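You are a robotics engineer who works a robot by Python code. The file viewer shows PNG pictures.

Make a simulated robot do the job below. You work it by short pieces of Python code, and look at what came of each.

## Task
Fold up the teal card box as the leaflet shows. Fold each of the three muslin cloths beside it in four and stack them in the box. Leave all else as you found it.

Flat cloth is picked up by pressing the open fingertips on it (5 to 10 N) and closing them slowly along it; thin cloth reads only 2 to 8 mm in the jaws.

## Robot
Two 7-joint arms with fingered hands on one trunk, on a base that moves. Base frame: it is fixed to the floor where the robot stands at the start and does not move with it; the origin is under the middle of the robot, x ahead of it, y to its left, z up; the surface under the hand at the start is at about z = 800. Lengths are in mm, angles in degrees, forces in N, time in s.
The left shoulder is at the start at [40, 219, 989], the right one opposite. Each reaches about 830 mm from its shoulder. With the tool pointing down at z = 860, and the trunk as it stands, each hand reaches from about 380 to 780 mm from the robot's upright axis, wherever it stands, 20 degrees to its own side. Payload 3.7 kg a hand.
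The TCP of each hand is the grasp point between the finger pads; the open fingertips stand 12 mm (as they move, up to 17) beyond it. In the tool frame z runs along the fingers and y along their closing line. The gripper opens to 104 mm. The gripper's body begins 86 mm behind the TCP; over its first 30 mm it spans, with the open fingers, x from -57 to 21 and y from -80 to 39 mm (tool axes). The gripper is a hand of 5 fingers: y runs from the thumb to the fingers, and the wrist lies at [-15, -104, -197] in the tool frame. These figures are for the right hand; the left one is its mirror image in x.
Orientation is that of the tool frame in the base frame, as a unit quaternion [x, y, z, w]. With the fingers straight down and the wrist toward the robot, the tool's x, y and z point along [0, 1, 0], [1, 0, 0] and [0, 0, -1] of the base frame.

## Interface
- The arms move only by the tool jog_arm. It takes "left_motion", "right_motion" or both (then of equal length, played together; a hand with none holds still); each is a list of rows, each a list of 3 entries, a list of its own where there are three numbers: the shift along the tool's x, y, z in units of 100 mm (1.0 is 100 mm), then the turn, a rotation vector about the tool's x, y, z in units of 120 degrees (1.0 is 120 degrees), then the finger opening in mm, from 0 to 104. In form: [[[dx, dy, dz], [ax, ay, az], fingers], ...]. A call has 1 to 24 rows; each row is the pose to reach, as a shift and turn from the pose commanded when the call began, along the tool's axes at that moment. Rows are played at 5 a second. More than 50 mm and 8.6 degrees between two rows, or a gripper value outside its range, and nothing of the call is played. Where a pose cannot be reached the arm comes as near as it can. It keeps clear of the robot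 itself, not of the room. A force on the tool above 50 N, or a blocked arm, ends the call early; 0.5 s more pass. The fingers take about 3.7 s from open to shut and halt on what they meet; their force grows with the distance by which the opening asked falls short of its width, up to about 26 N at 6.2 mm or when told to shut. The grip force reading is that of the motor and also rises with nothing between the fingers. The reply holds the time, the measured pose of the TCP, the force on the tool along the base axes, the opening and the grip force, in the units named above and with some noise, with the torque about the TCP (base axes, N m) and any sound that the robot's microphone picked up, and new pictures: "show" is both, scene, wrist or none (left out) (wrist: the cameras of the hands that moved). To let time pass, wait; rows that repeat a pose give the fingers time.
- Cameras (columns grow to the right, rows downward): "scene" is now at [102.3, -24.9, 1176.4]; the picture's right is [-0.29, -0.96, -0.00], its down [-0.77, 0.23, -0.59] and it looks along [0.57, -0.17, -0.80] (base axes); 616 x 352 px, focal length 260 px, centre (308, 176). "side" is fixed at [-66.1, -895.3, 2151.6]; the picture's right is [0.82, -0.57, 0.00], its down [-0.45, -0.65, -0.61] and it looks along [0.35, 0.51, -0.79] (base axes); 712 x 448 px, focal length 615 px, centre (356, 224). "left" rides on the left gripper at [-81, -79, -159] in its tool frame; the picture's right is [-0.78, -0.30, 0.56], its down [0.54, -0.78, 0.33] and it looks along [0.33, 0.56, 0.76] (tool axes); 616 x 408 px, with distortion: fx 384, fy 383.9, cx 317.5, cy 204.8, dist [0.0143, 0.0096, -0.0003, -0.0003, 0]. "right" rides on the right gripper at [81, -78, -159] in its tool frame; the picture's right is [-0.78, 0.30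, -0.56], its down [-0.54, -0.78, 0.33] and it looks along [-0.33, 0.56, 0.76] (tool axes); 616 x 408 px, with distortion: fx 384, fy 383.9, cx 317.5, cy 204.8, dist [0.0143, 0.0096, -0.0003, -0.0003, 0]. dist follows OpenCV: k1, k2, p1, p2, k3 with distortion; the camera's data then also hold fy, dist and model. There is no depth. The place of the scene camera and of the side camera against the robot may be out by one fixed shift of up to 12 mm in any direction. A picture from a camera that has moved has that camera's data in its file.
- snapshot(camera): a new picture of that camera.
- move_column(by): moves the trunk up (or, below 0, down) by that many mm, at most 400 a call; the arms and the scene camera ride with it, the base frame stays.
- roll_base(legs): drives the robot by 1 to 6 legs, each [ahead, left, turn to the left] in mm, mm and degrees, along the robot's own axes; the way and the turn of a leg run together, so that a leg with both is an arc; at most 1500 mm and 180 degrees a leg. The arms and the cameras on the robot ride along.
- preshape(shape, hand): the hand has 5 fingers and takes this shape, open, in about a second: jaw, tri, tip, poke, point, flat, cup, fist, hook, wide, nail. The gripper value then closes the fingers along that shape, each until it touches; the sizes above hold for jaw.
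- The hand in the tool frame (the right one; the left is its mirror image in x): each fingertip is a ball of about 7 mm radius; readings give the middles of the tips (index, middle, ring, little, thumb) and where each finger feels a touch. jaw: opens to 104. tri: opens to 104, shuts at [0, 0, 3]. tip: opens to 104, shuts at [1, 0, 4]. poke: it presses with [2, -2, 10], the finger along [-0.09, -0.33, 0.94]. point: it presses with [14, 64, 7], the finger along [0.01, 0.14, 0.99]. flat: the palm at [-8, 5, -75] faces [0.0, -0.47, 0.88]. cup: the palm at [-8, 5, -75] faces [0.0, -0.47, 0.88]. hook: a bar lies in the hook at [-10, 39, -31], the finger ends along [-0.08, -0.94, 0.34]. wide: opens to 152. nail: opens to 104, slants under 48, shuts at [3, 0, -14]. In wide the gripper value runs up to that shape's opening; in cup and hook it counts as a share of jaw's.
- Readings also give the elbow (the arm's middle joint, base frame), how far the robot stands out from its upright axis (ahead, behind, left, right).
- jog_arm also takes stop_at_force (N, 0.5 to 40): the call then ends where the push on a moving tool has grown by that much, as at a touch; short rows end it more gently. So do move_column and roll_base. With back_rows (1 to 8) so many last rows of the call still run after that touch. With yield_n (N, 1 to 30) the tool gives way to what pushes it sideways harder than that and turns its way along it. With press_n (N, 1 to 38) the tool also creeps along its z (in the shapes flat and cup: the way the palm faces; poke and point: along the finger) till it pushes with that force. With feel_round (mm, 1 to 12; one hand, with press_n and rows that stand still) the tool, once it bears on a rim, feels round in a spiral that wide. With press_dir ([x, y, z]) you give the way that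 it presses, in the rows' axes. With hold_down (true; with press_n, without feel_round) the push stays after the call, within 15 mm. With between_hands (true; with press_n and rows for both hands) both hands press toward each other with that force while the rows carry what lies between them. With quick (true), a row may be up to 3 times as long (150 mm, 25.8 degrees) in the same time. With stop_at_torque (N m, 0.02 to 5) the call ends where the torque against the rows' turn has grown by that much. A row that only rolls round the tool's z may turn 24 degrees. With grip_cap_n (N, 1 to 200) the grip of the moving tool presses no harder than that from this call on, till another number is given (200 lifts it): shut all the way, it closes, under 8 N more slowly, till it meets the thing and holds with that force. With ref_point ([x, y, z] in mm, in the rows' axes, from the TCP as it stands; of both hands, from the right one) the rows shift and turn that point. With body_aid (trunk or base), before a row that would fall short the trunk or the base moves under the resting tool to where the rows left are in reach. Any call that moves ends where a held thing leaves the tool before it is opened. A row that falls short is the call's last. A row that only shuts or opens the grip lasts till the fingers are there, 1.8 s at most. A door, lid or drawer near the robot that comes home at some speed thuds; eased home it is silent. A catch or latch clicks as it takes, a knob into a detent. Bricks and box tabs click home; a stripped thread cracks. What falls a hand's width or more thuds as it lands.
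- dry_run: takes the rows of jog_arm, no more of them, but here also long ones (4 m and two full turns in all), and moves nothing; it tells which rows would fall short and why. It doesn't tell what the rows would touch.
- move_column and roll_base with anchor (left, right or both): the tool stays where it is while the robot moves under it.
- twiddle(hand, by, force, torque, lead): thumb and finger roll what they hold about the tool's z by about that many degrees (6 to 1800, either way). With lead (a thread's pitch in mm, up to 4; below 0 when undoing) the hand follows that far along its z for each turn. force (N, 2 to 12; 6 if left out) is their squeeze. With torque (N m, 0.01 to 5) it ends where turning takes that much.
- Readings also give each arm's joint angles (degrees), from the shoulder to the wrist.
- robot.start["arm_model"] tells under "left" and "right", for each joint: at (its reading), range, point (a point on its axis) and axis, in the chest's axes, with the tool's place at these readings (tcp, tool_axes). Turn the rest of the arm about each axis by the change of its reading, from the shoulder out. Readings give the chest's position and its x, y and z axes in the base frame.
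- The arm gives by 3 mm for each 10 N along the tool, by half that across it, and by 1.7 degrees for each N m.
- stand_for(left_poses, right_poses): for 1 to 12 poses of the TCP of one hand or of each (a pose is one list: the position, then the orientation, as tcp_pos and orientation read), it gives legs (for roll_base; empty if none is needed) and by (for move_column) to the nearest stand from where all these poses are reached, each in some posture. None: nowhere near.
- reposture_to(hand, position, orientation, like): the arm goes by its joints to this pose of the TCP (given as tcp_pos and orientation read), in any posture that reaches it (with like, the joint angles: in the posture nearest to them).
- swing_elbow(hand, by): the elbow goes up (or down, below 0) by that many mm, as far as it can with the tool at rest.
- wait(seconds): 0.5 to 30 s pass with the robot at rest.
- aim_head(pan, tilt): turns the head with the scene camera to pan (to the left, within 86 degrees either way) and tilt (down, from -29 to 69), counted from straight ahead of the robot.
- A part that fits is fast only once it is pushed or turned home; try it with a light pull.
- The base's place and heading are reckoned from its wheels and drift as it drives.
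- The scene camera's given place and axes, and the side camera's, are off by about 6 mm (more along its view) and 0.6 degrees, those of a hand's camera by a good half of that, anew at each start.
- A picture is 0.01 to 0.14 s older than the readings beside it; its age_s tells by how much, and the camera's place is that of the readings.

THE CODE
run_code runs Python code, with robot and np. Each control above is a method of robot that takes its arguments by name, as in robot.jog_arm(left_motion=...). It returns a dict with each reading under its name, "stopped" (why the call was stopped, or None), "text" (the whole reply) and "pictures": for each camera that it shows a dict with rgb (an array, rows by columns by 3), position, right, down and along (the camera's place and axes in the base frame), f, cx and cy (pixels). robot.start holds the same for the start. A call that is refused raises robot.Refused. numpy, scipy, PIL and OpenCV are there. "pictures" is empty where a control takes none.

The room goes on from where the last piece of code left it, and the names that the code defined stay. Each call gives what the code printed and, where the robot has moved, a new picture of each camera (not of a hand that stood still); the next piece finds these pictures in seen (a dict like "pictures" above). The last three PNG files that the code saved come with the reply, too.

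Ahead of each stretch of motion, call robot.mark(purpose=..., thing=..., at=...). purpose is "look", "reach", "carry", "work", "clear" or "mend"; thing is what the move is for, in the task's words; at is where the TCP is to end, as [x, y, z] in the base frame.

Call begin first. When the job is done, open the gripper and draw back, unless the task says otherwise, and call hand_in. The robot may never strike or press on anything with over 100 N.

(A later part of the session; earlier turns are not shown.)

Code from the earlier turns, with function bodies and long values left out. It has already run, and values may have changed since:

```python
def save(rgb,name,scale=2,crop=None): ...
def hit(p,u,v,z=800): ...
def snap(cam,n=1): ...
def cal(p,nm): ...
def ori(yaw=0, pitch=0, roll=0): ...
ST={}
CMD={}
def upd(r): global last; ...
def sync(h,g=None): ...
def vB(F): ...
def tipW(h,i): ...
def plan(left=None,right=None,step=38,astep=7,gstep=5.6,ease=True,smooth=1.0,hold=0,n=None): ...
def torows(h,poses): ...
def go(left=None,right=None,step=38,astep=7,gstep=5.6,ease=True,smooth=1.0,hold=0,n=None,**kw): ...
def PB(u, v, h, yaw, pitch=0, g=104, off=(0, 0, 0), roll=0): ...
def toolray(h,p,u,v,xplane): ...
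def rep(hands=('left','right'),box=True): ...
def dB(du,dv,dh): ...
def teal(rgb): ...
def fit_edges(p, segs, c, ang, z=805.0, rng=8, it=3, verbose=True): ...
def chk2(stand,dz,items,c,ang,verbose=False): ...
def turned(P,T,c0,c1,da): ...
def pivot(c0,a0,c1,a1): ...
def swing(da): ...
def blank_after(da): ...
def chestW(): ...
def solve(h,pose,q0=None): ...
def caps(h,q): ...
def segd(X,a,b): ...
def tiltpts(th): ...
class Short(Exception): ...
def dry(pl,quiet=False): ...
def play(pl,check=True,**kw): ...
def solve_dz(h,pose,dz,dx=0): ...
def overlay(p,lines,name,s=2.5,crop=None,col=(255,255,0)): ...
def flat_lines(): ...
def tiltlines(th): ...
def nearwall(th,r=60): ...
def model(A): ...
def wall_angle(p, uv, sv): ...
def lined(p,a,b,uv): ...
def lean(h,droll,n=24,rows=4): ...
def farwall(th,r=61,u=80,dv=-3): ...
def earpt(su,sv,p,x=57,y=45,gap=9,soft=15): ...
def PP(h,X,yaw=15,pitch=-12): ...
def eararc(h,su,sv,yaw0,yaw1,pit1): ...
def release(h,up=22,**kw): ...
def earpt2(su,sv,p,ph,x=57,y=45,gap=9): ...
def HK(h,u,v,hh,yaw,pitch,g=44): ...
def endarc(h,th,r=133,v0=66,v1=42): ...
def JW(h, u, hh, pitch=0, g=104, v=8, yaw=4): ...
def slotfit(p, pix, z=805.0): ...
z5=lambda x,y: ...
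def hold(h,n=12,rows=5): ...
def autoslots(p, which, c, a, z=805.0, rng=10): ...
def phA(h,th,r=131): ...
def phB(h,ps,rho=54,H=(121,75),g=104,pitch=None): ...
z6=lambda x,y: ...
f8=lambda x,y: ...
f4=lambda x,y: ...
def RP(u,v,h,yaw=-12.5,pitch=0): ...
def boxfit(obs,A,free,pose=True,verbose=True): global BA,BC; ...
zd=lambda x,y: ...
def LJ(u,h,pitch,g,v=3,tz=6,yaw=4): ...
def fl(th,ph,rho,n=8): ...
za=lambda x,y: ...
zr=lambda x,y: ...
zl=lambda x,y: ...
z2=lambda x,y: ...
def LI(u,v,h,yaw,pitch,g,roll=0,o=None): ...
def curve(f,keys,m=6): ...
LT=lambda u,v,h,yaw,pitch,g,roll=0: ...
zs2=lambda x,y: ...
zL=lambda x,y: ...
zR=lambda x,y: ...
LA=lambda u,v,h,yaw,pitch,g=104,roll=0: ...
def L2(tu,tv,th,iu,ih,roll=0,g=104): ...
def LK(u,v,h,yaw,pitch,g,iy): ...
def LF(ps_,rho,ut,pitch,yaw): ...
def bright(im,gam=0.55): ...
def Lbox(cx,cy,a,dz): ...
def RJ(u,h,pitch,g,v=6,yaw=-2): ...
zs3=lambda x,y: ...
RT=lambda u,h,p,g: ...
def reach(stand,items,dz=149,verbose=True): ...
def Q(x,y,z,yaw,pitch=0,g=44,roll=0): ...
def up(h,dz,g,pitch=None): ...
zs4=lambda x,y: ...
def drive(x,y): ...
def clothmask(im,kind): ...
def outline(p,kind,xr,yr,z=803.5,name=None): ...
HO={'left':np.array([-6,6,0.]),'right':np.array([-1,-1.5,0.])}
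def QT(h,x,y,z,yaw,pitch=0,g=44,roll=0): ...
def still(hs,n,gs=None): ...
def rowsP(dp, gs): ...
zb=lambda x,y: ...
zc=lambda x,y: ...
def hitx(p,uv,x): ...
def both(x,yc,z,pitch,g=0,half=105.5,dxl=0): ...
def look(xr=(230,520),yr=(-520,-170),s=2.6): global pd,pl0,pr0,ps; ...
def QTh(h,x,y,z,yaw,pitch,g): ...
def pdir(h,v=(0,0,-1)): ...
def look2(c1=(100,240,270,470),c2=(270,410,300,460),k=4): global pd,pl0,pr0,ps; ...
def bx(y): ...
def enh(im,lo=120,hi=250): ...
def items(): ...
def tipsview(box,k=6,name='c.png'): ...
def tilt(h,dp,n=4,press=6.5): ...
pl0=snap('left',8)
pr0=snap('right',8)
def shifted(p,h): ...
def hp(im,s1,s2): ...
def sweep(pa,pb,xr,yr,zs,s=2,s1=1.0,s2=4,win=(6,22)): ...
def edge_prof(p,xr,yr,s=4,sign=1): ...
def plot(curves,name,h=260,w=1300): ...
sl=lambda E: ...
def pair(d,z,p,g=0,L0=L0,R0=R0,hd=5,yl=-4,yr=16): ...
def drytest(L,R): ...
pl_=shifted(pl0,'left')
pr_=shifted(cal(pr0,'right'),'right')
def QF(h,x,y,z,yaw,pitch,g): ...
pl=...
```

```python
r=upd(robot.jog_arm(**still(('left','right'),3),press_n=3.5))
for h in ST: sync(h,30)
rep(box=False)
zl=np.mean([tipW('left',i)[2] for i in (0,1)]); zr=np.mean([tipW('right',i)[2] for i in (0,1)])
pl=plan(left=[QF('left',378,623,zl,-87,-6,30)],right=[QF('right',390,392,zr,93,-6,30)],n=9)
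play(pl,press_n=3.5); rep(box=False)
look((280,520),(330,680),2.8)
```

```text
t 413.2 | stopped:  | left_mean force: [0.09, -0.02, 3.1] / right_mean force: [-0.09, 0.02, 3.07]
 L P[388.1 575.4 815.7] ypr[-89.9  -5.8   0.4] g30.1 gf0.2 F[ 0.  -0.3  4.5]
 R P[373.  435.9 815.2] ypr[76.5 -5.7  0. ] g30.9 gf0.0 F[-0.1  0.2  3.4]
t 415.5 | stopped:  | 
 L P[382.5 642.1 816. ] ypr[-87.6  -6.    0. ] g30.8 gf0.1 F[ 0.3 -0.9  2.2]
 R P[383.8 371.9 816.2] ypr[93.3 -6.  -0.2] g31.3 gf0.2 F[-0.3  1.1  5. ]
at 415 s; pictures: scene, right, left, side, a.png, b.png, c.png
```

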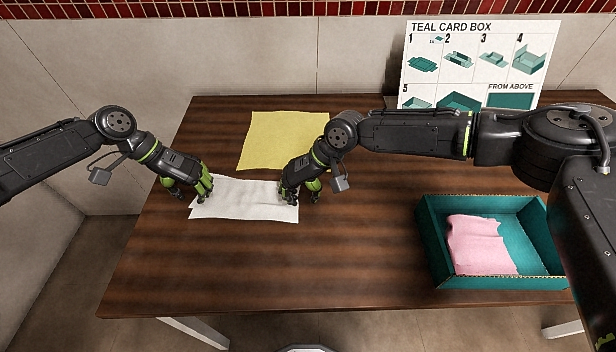

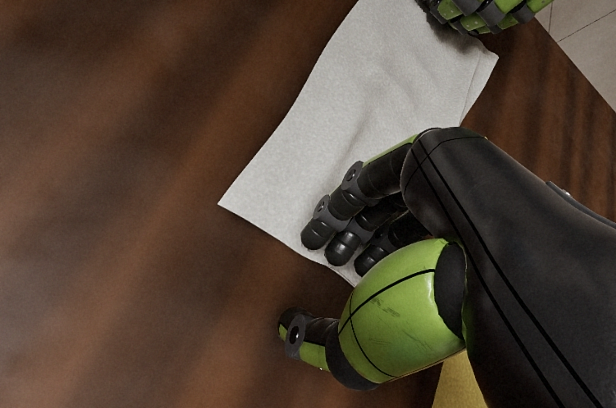

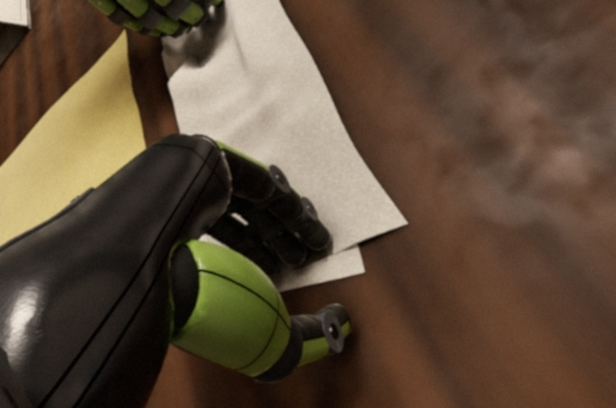

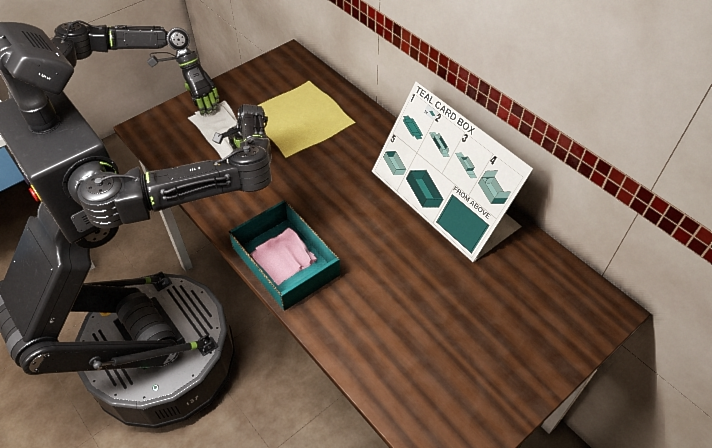

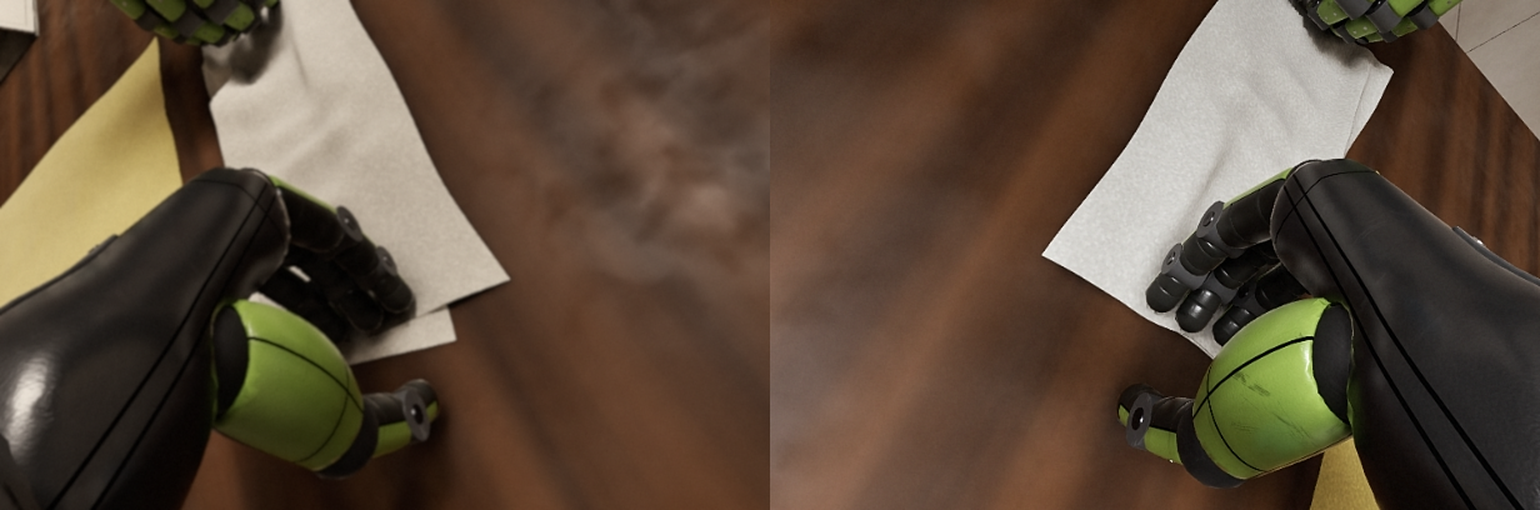

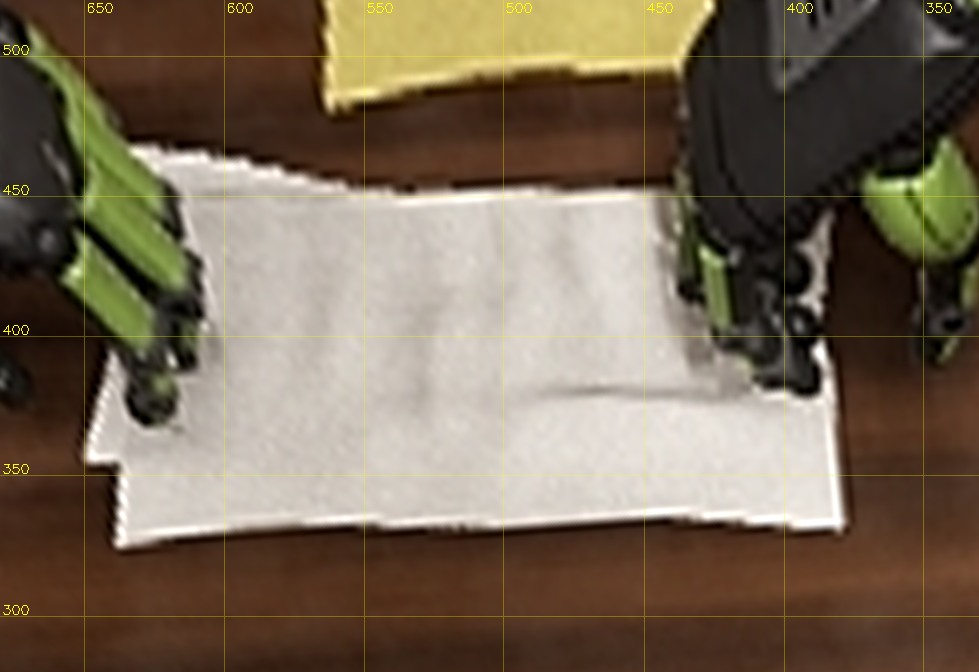

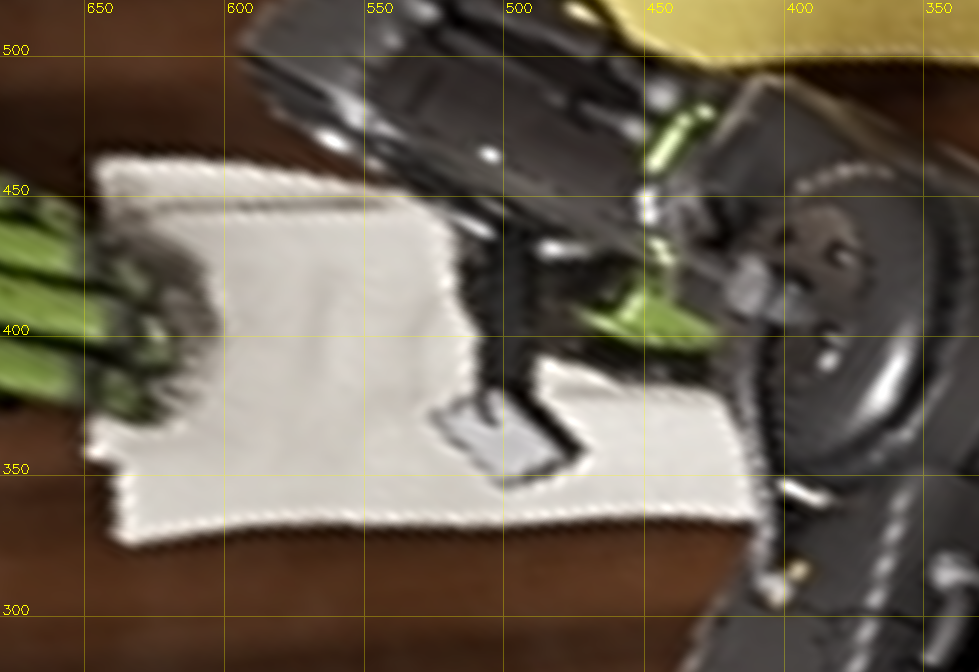

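```python
pl_=shifted(pl0,'left'); print([hit(pl_,u,v,804).round(1)[:2] for u,v in((408,224),(364,273),(358,245),(281,292))])
robot.mark(purpose='mend',thing='white muslin cloth, layers askew',at=[388,629,815])
sync('left',30); L=CMD['left']
pl=plan(left=[(L[0]+[0,0,16],L[1],32),QTh('left',361,646,828,-40,0,50),QTh('left',361,645,818,-30,0,50)],step=20,smooth=0.5); print(len(pl['left']))
play(pl); rep(box=False)
look((280,520),(500,720),4); tipsview((150,160,250,240),10)
```

```text
[array([326.2, 638.6]), array([357.1, 650. ]), array([354.2, 635.5]), array([407.5, 637.4])]
10
t 418.0 | stopped:  | 
 L P[397.1 626.3 820.5] ypr[-29.9  -0.4   0.1] g49.1 gf0.0 F[0.2 0.1 0.1]
 R P[384.2 371.1 816.3] ypr[93.2 -6.  -0.2] g31.5 gf0.0 F[ 0.9 -0.2  4. ]
at 418 s; pictures: scene, left, side, a.png, b.png, c.png
```

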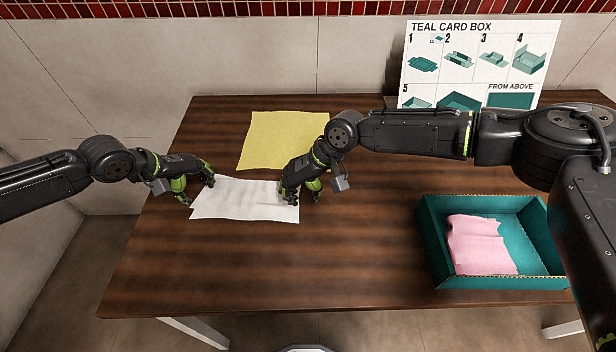

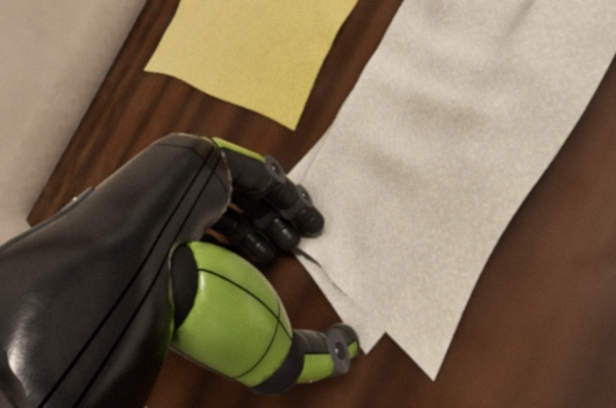

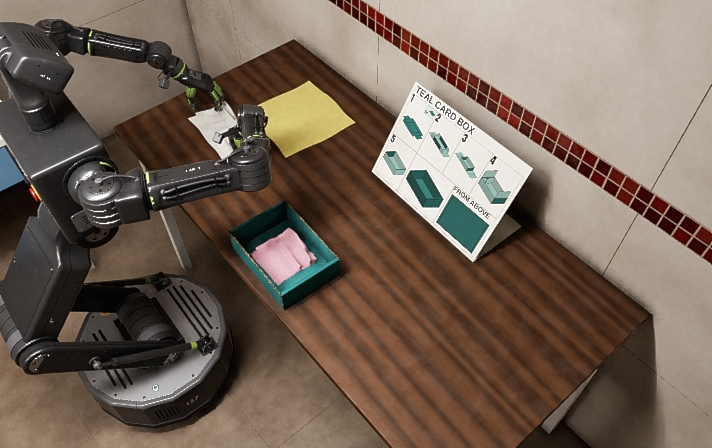

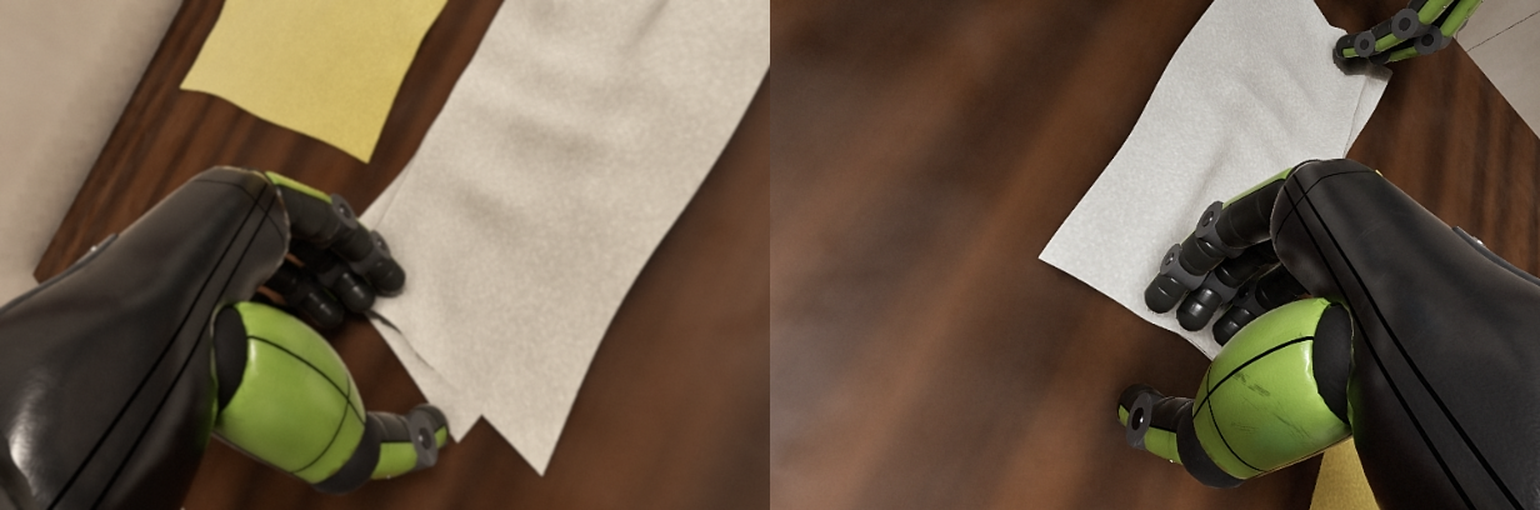

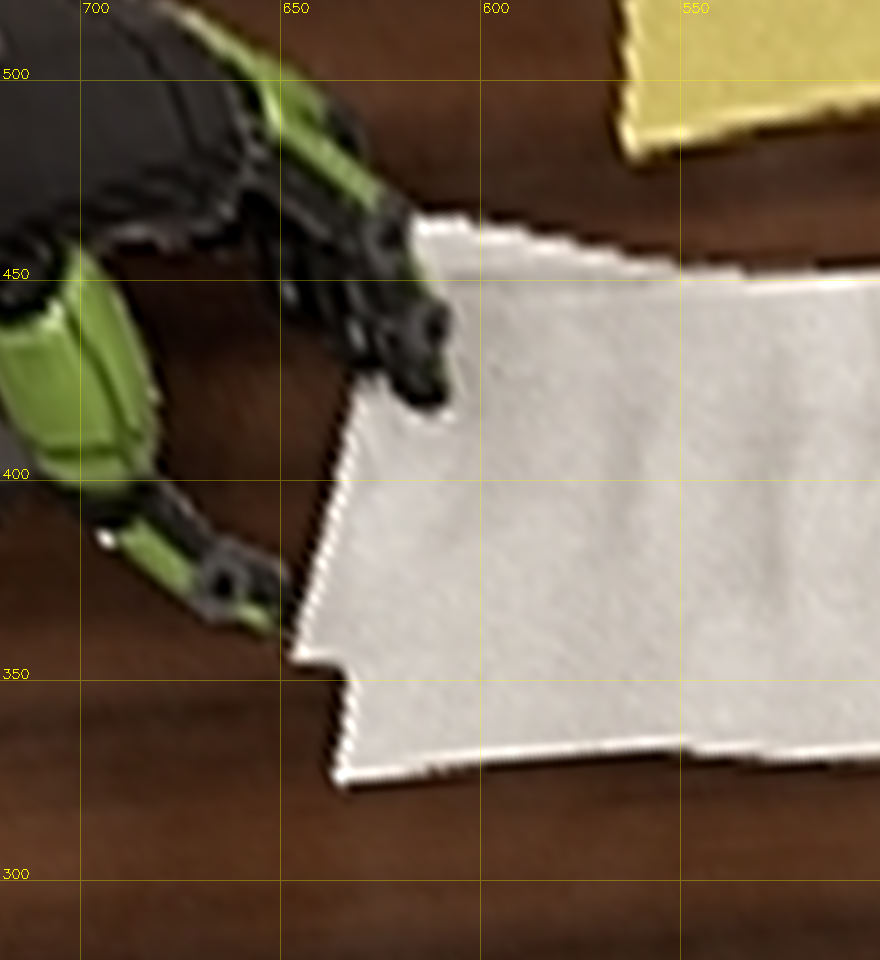

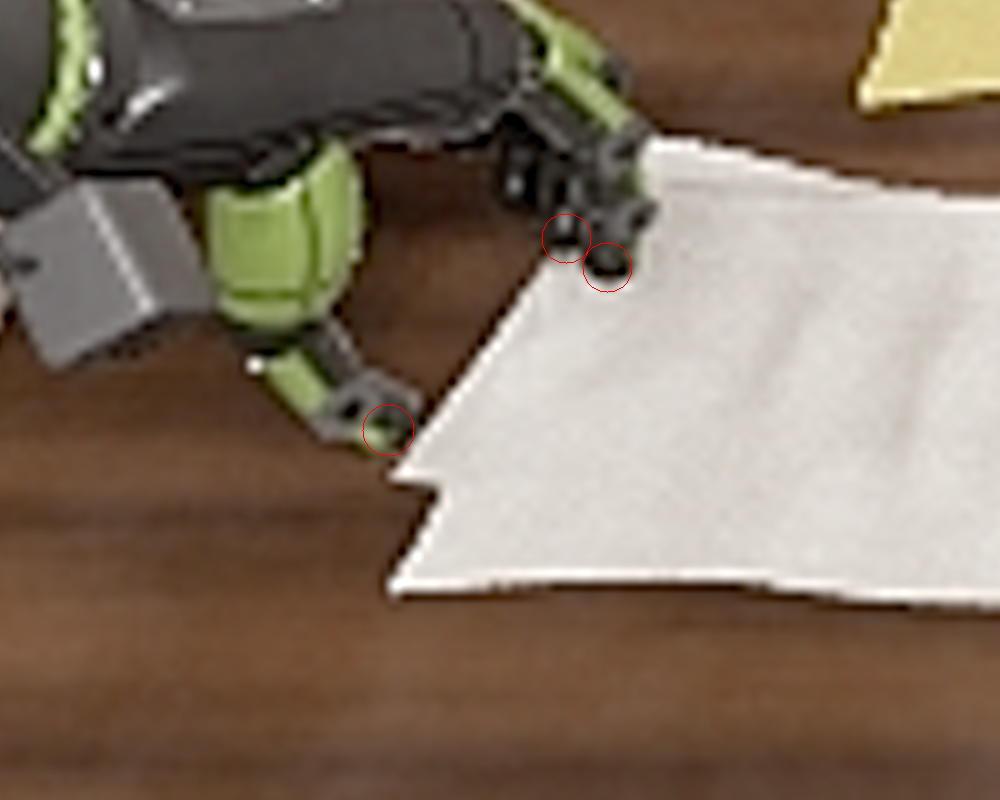

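```python
go(left=[QTh('left',361,640,814,-30,0.3,50)],step=10)
r=upd(robot.jog_arm(**still(('left',),4),press_n=5)); sync('left',50); rep(('left',),box=False)
th=tipW('left',4)+HO['left']; print(th)
pl0=snap('left',3); before=pl0['rgb']
z=th[2]
rows=[QTh('left',361,640,z,-30+8*t,0.3,50+24*t) for t in np.arange(1,8)/7]; rows+=[rows[-1]]*2
play({'left':rows},press_n=5); CMD['left']=(CMD['left'][0],CMD['left'][1],74); rep(box=False); print(tipW('left',4)+HO['left'],tipW('left',0)+HO['left'])
look((280,520),(330,700),2.8); save(np.hstack([before,pl0['rgb']]),'a.png',1.25)
```

```text
t 420.0 | stopped:  | left_mean force: [-0.09, 0.53, 3.44] / right_mean force: [0.35, -0.71, 3.91]
 L P[397.6 621.1 814.1] ypr[-30.    0.1   0.1] g49.0 gf0.0 F[-0.3  0.   4.6]
[361.  640.3 811. ]
t 422.3 | stopped:  | left_mean force: [-0.44, -0.68, 5.49] / right_mean force: [0.52, -0.58, 4.07]
 L P[411.3 619.3 814. ] ypr[-22.    0.6   0.1] g74.5 gf0.0 F[ 0.2 -1.3  5.5]
 R P[383.6 370.6 816.3] ypr[93.2 -6.  -0.2] g31.8 gf0.1 F[ 0.4 -0.6  4. ]
[361.2 639.  810. ] [441.7 599.5 810.3]
at 422 s; pictures: scene, left, side, b.png, c.png, a.png
```

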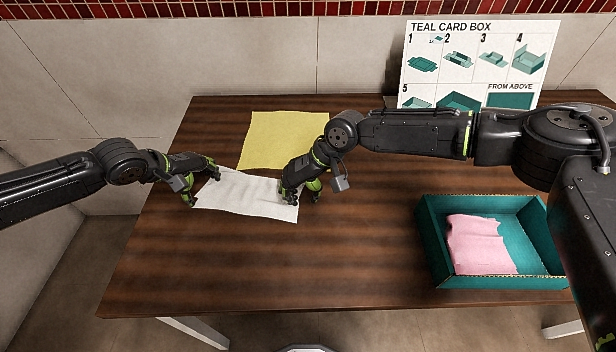

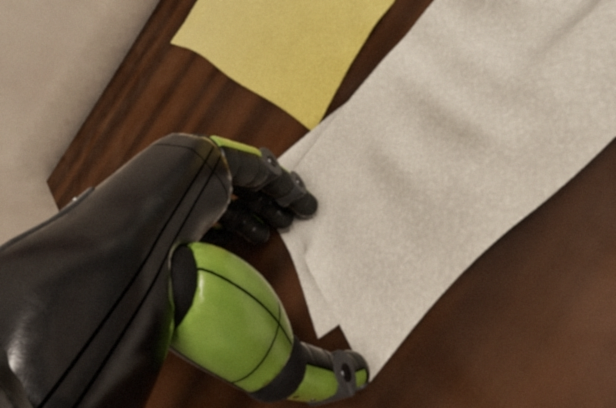

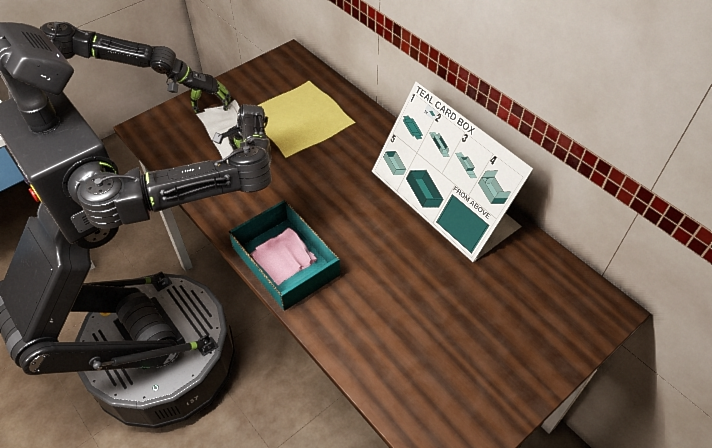

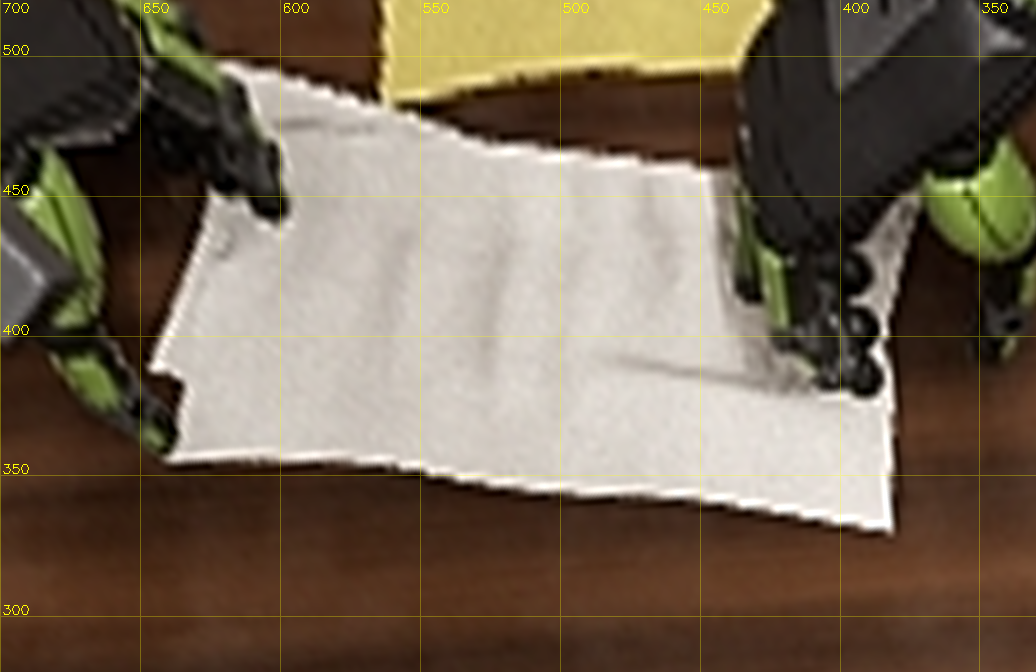

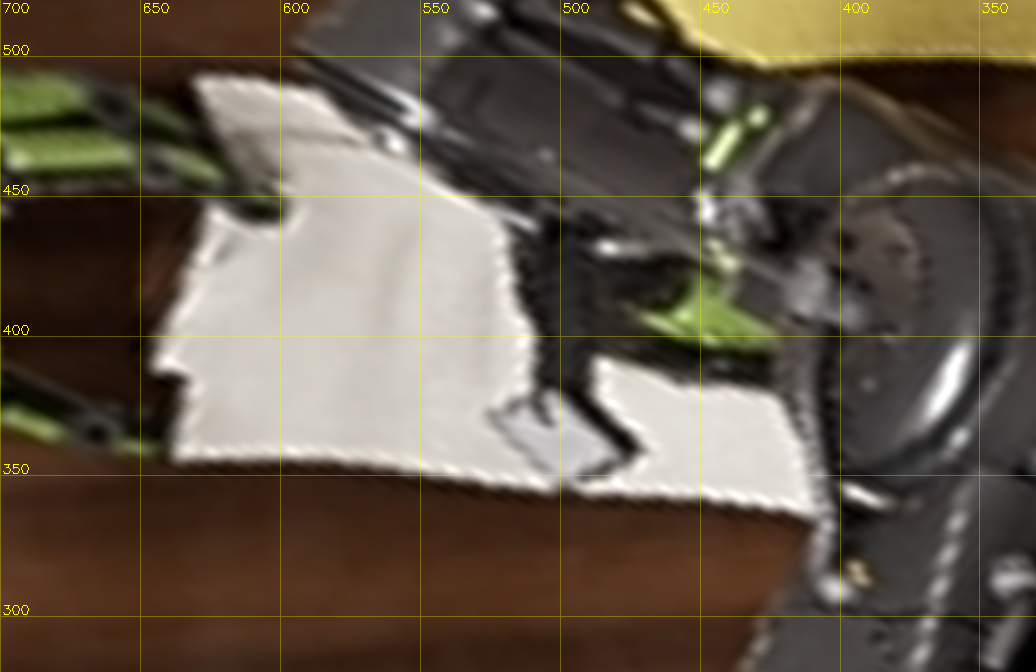

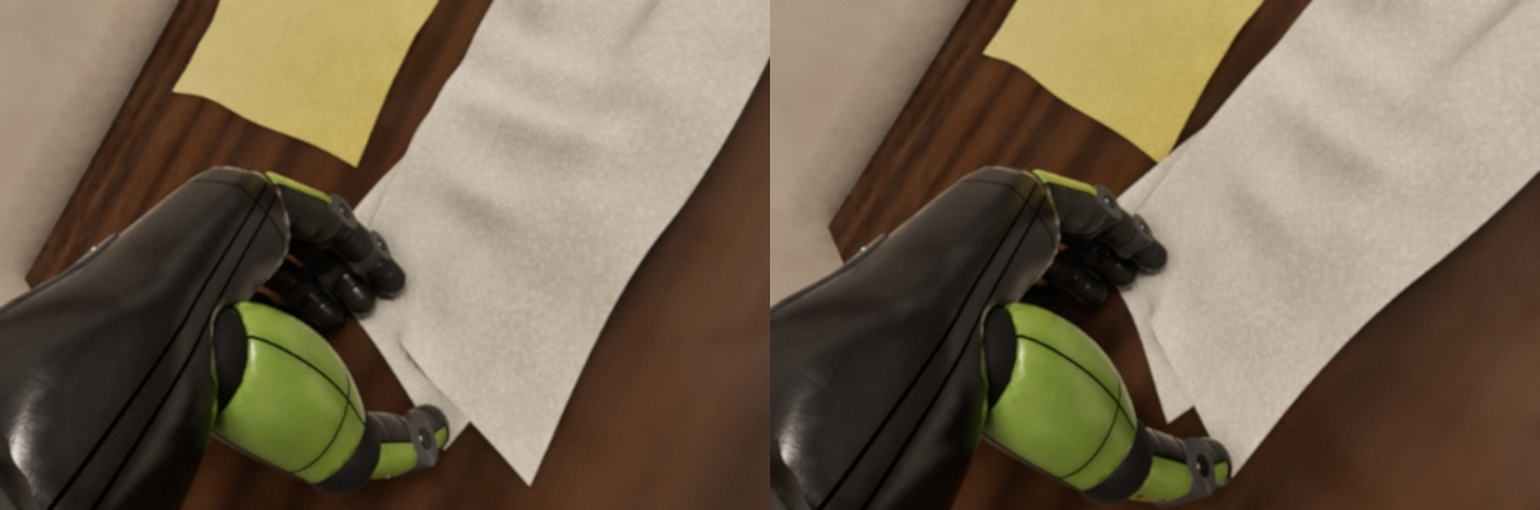

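```python
def cop(h):
    s=ST[h]; F=np.array(last.get(h+'_mean force',s['F']),float); M=s['M']; d=np.array([-M[1],M[0],0])/F[2]; return round(float(d@s['T'][:,1]),4)*1000,F,M
print('centre of pressure along thumb->fingers',cop('left'))
f=(tipW('left',0)+tipW('left',1))/2+HO['left']; print(f)
rows=[QF('left',f[0]-50*t,f[1]+4*t,f[2],-22-8*t,0.6-2.6*min(1,3*t),74-24*t) for t in np.array([.08,.2,.34,.48,.62,.76,.9,1,1])]
play({'left':rows},press_n=4); CMD['left']=(CMD['left'][0],CMD['left'][1],50); rep(box=False); print(tipW('left',4)+HO['left'],tipW('left',0)+HO['left'],cop('left'))
look((260,520),(330,700),2.8); tipsview((150,160,250,240),10)
```

```text
centre of pressure along thumb->fingers (42.9, array([-0.4, -0.7,  5.5]), array([-0.1, -0.2, -0.1]))
[446.2 607.5 810.2]
t 424.6 | stopped:  | 
 L P[375.7 622.8 815.1] ypr[-29.8  -1.8  -0.1] g48.5 gf0.1 F[ 1.1 -0.6  3.7]
 R P[383.5 370.8 816.1] ypr[93.2 -6.  -0.2] g32.0 gf0.0 F[ 0.3 -0.7  4. ]
[339.6 641.8 813.1] [392.4 605.2 810.3] (28.5, array([ 1.1, -0.6,  3.7]), array([-0. , -0.1,  0. ]))
at 425 s; pictures: scene, left, side, a.png, b.png, c.png
```

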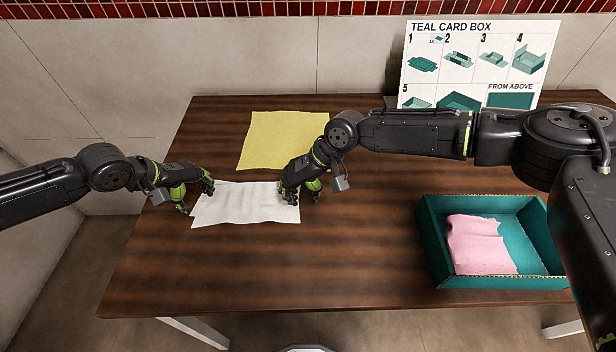

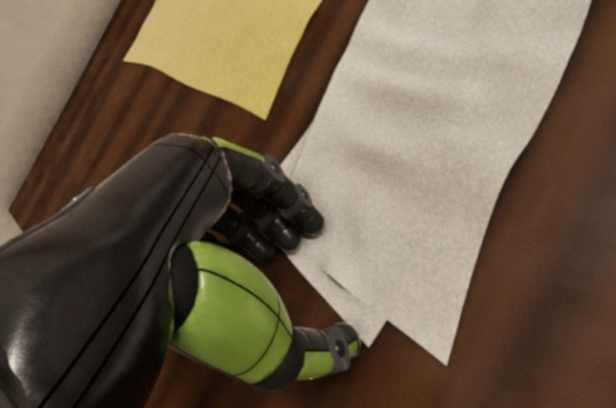

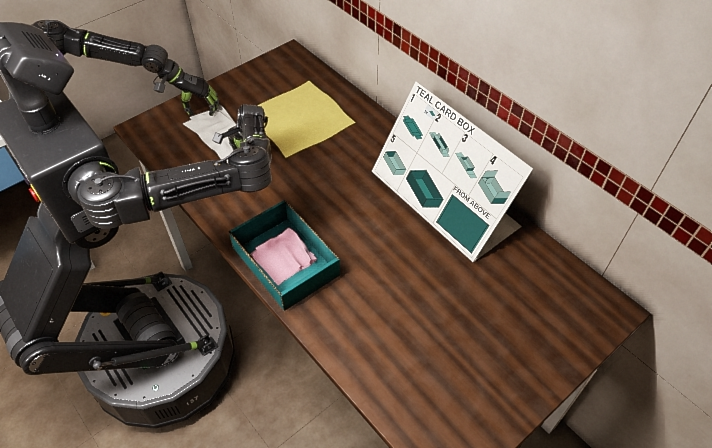

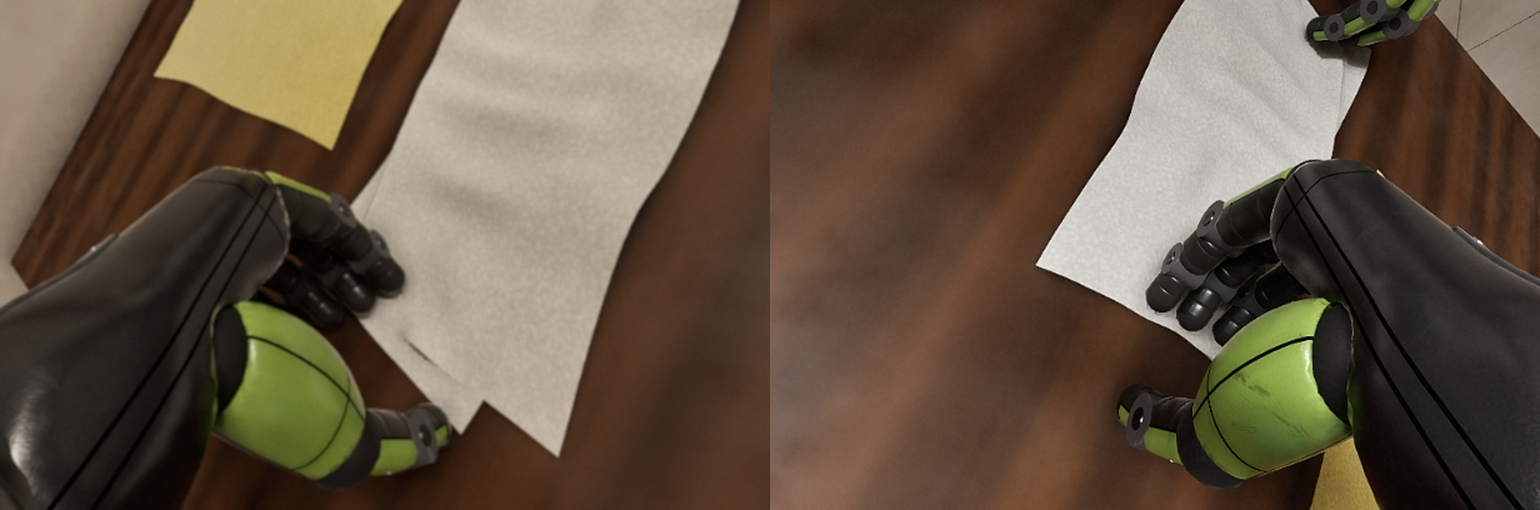

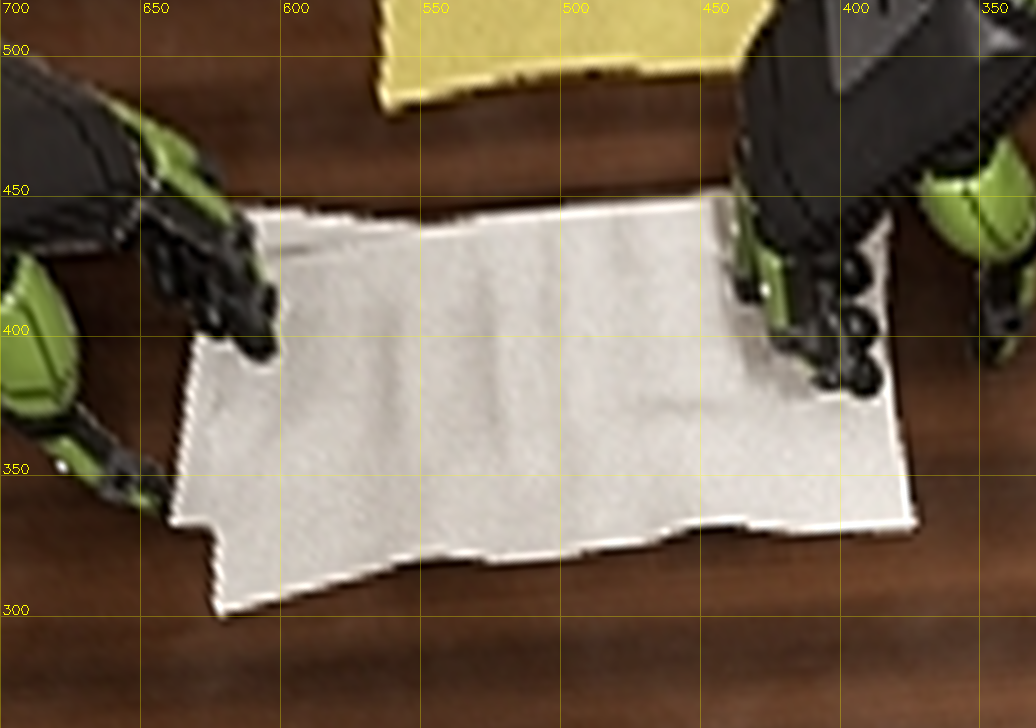

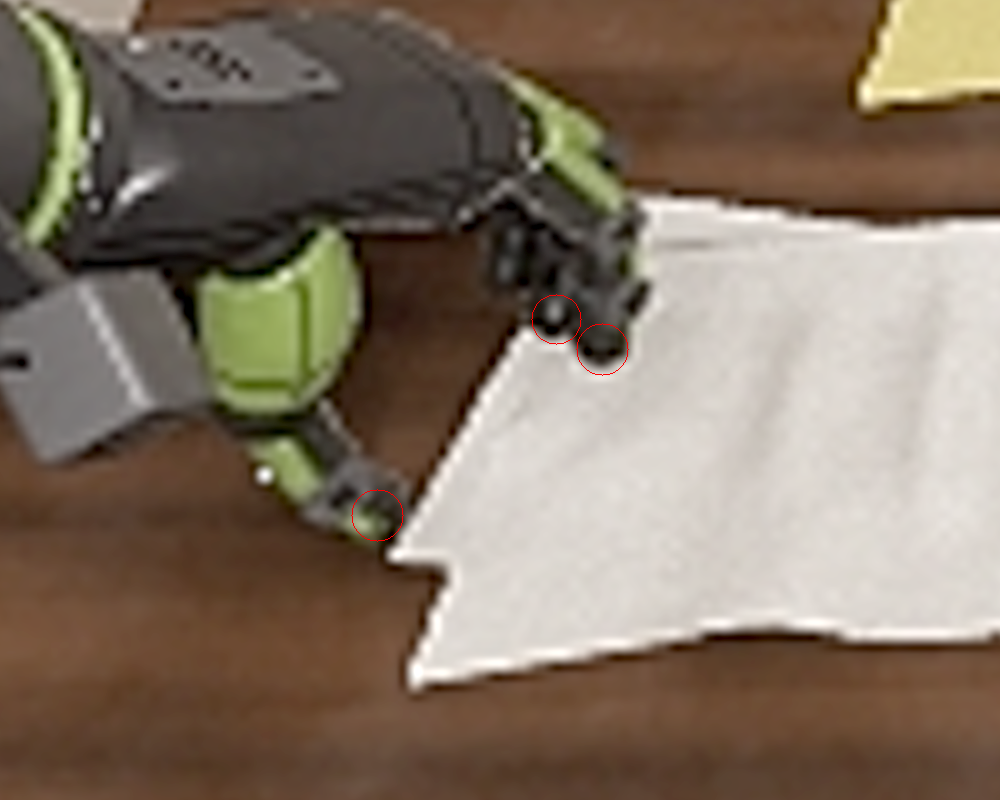

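```python
f=(tipW('left',0)+tipW('left',1))/2+HO['left']
rows=[QF('left',f[0],f[1],f[2],y,p,50) for y,p in((-26,-2),(-21,-1.5),(-21,0.5),(-21,2.0),(-21,2.0),(-21,2.0))]
play({'left':rows},press_n=6); CMD['left']=(CMD['left'][0],CMD['left'][1],50); rep(('left',),box=False); print(tipW('left',4)+HO['left'],tipW('left',0)+HO['left'],cop('left'))
look((260,520),(330,700),2.8); tipsview((150,160,250,240),10)
```

```text
t 426.3 | stopped:  | left_mean force: [0.05, 0.22, 7.19] / left_touch: [-, -, -, -, [-4.6, -36.4, 11.1]] / right_mean force: [0.77, -0.51, 4.02]
 L P[373.1 618.6 813. ] ypr[-20.8   1.5   0.2] g50.7 gf0.0 F[0.  0.2 6.4]
[333.  634.2 809.9] [392.9 605.1 810. ] (0.8, array([0.1, 0.2, 7.2]), array([ 0., -0.,  0.]))
at 426 s; pictures: scene, left, side, a.png, b.png, c.png
```

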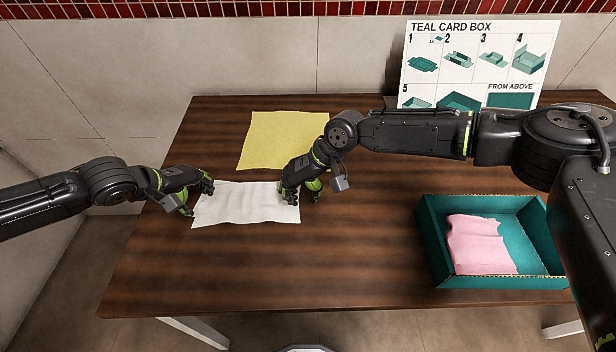

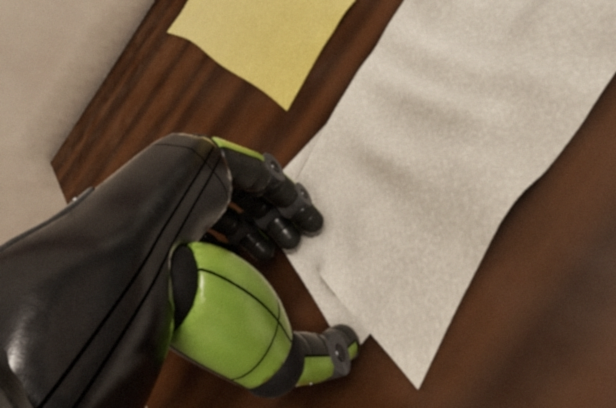

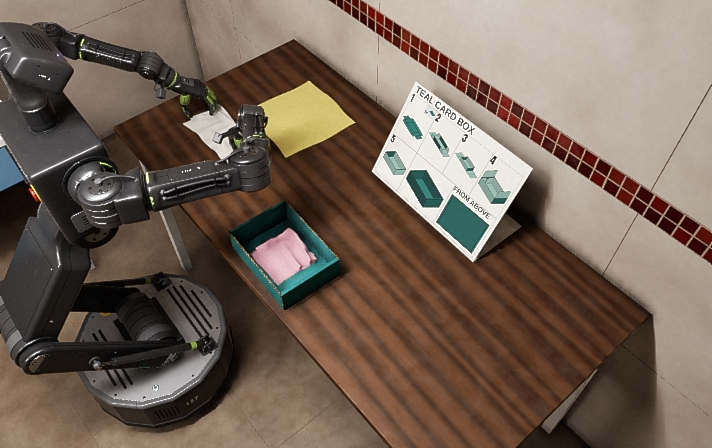

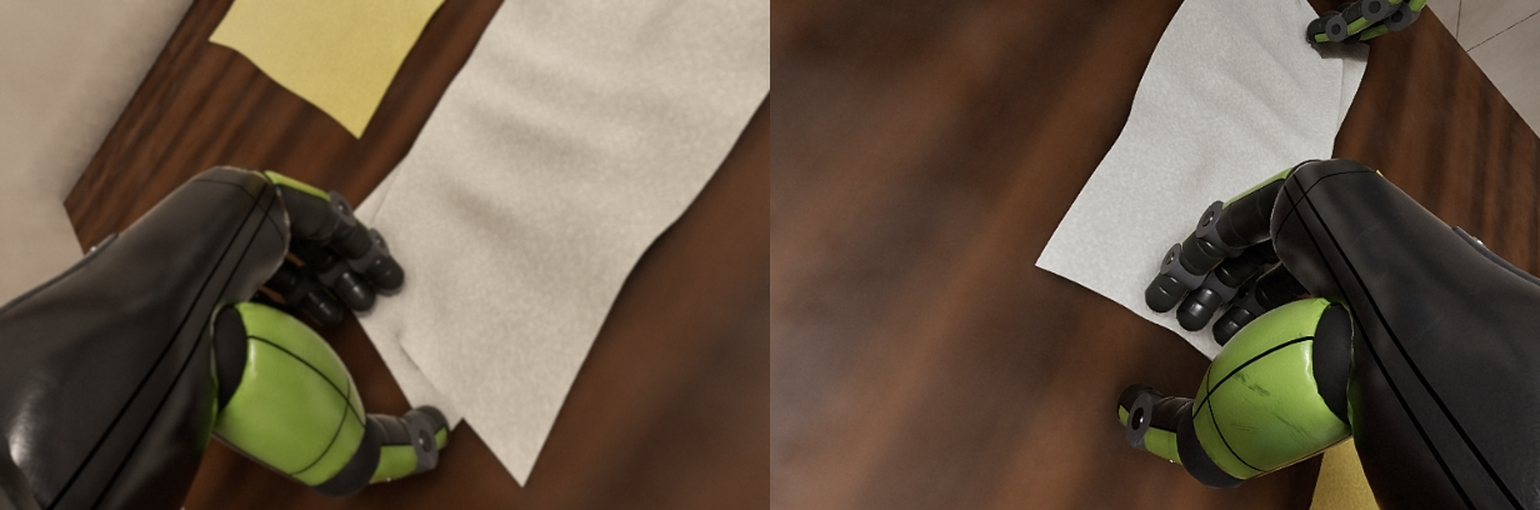

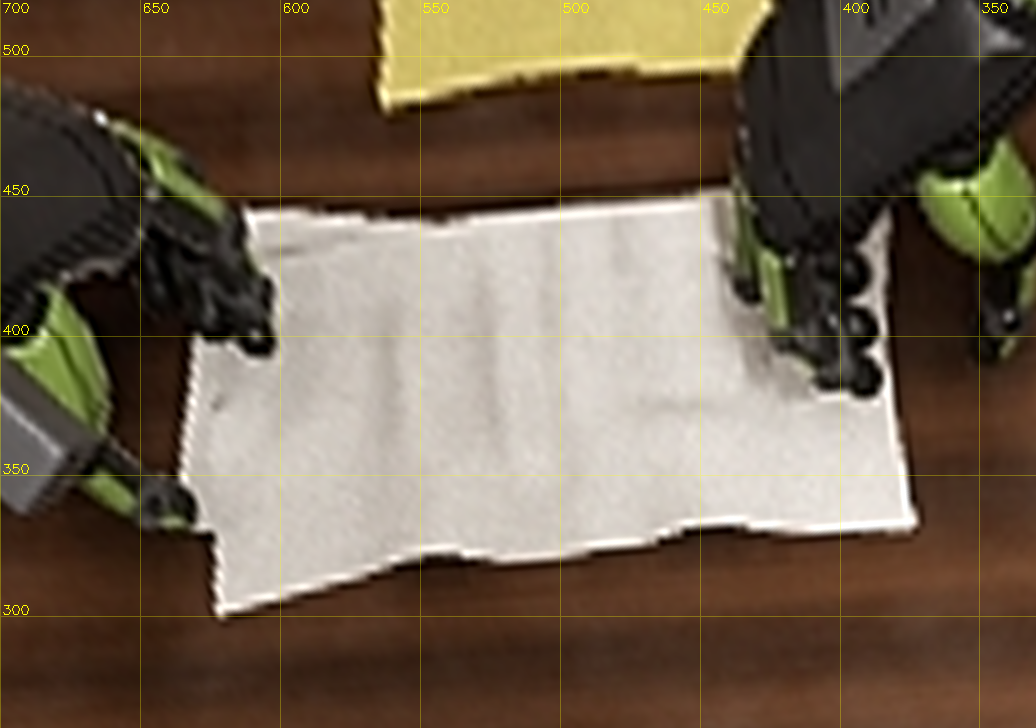

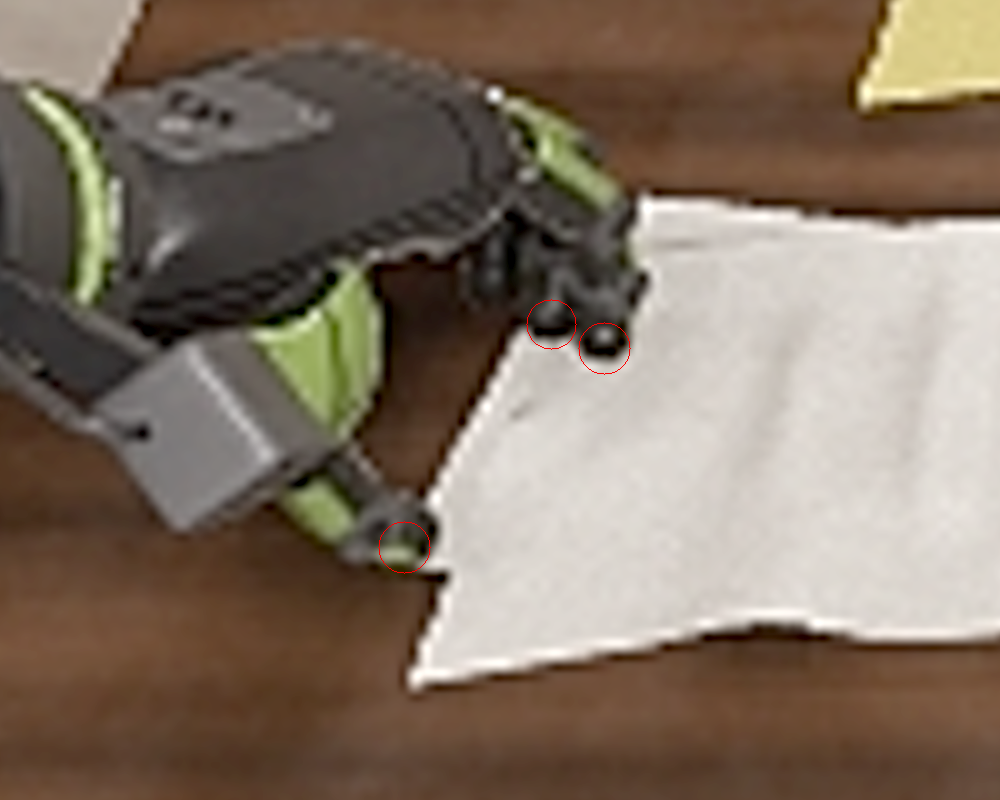

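```python
f=(tipW('left',0)+tipW('left',1))/2+HO['left']
rows=[QF('left',f[0],f[1],f[2],y,p,g) for y,p,g in((-21,-1.5,50),(-22,-1.5,43),(-23,-1.5,43),(-23,0.5,43),(-23,2.3,43),(-23,2.3,43))]
play({'left':rows},press_n=6); CMD['left']=(CMD['left'][0],CMD['left'][1],43)
th=tipW('left',4)+HO['left']; print(th,cop('left')); before=snap('left',2)['rgb']
assert cop('left')[0]<10
rows=[QTh('left',th[0],th[1],th[2],-23+6*t,2.3-0.5*t,43+26*t) for t in np.arange(1,8)/7]; rows+=[rows[-1]]*2
play({'left':rows},press_n=6); CMD['left']=(CMD['left'][0],CMD['left'][1],69); rep(box=False); print(tipW('left',4)+HO['left'],tipW('left',0)+HO['left'],cop('left'))
look((260,520),(330,700),2.8); save(np.hstack([before,pl0['rgb']]),'a.png',1.25)
```

```text
[344.  631.9 809.3] (-28.299999999999997, array([ 1. , -0.4,  8.3]), array([0.1, 0.2, 0. ]))
t 430.3 | stopped:  | left_mean force: [-0.49, 0.37, 6.33] / right_mean force: [0.51, -0.6, 3.99]
 L P[391.7 617.5 812.7] ypr[-17.    1.6  -0. ] g43.2 gf4.5 F[ 0.8 -0.5  5. ]
 R P[383.4 371.  816.4] ypr[93.3 -6.  -0.2] g31.3 gf0.1 F[-0.2 -0.3  4.7]
[363.6 626.3 810.9] [406.9 607.8 810.3] (13.0, array([-0.5,  0.4,  6.3]), array([-0. , -0.1, -0. ]))
at 431 s; pictures: scene, left, side, b.png, c.png, a.png
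```

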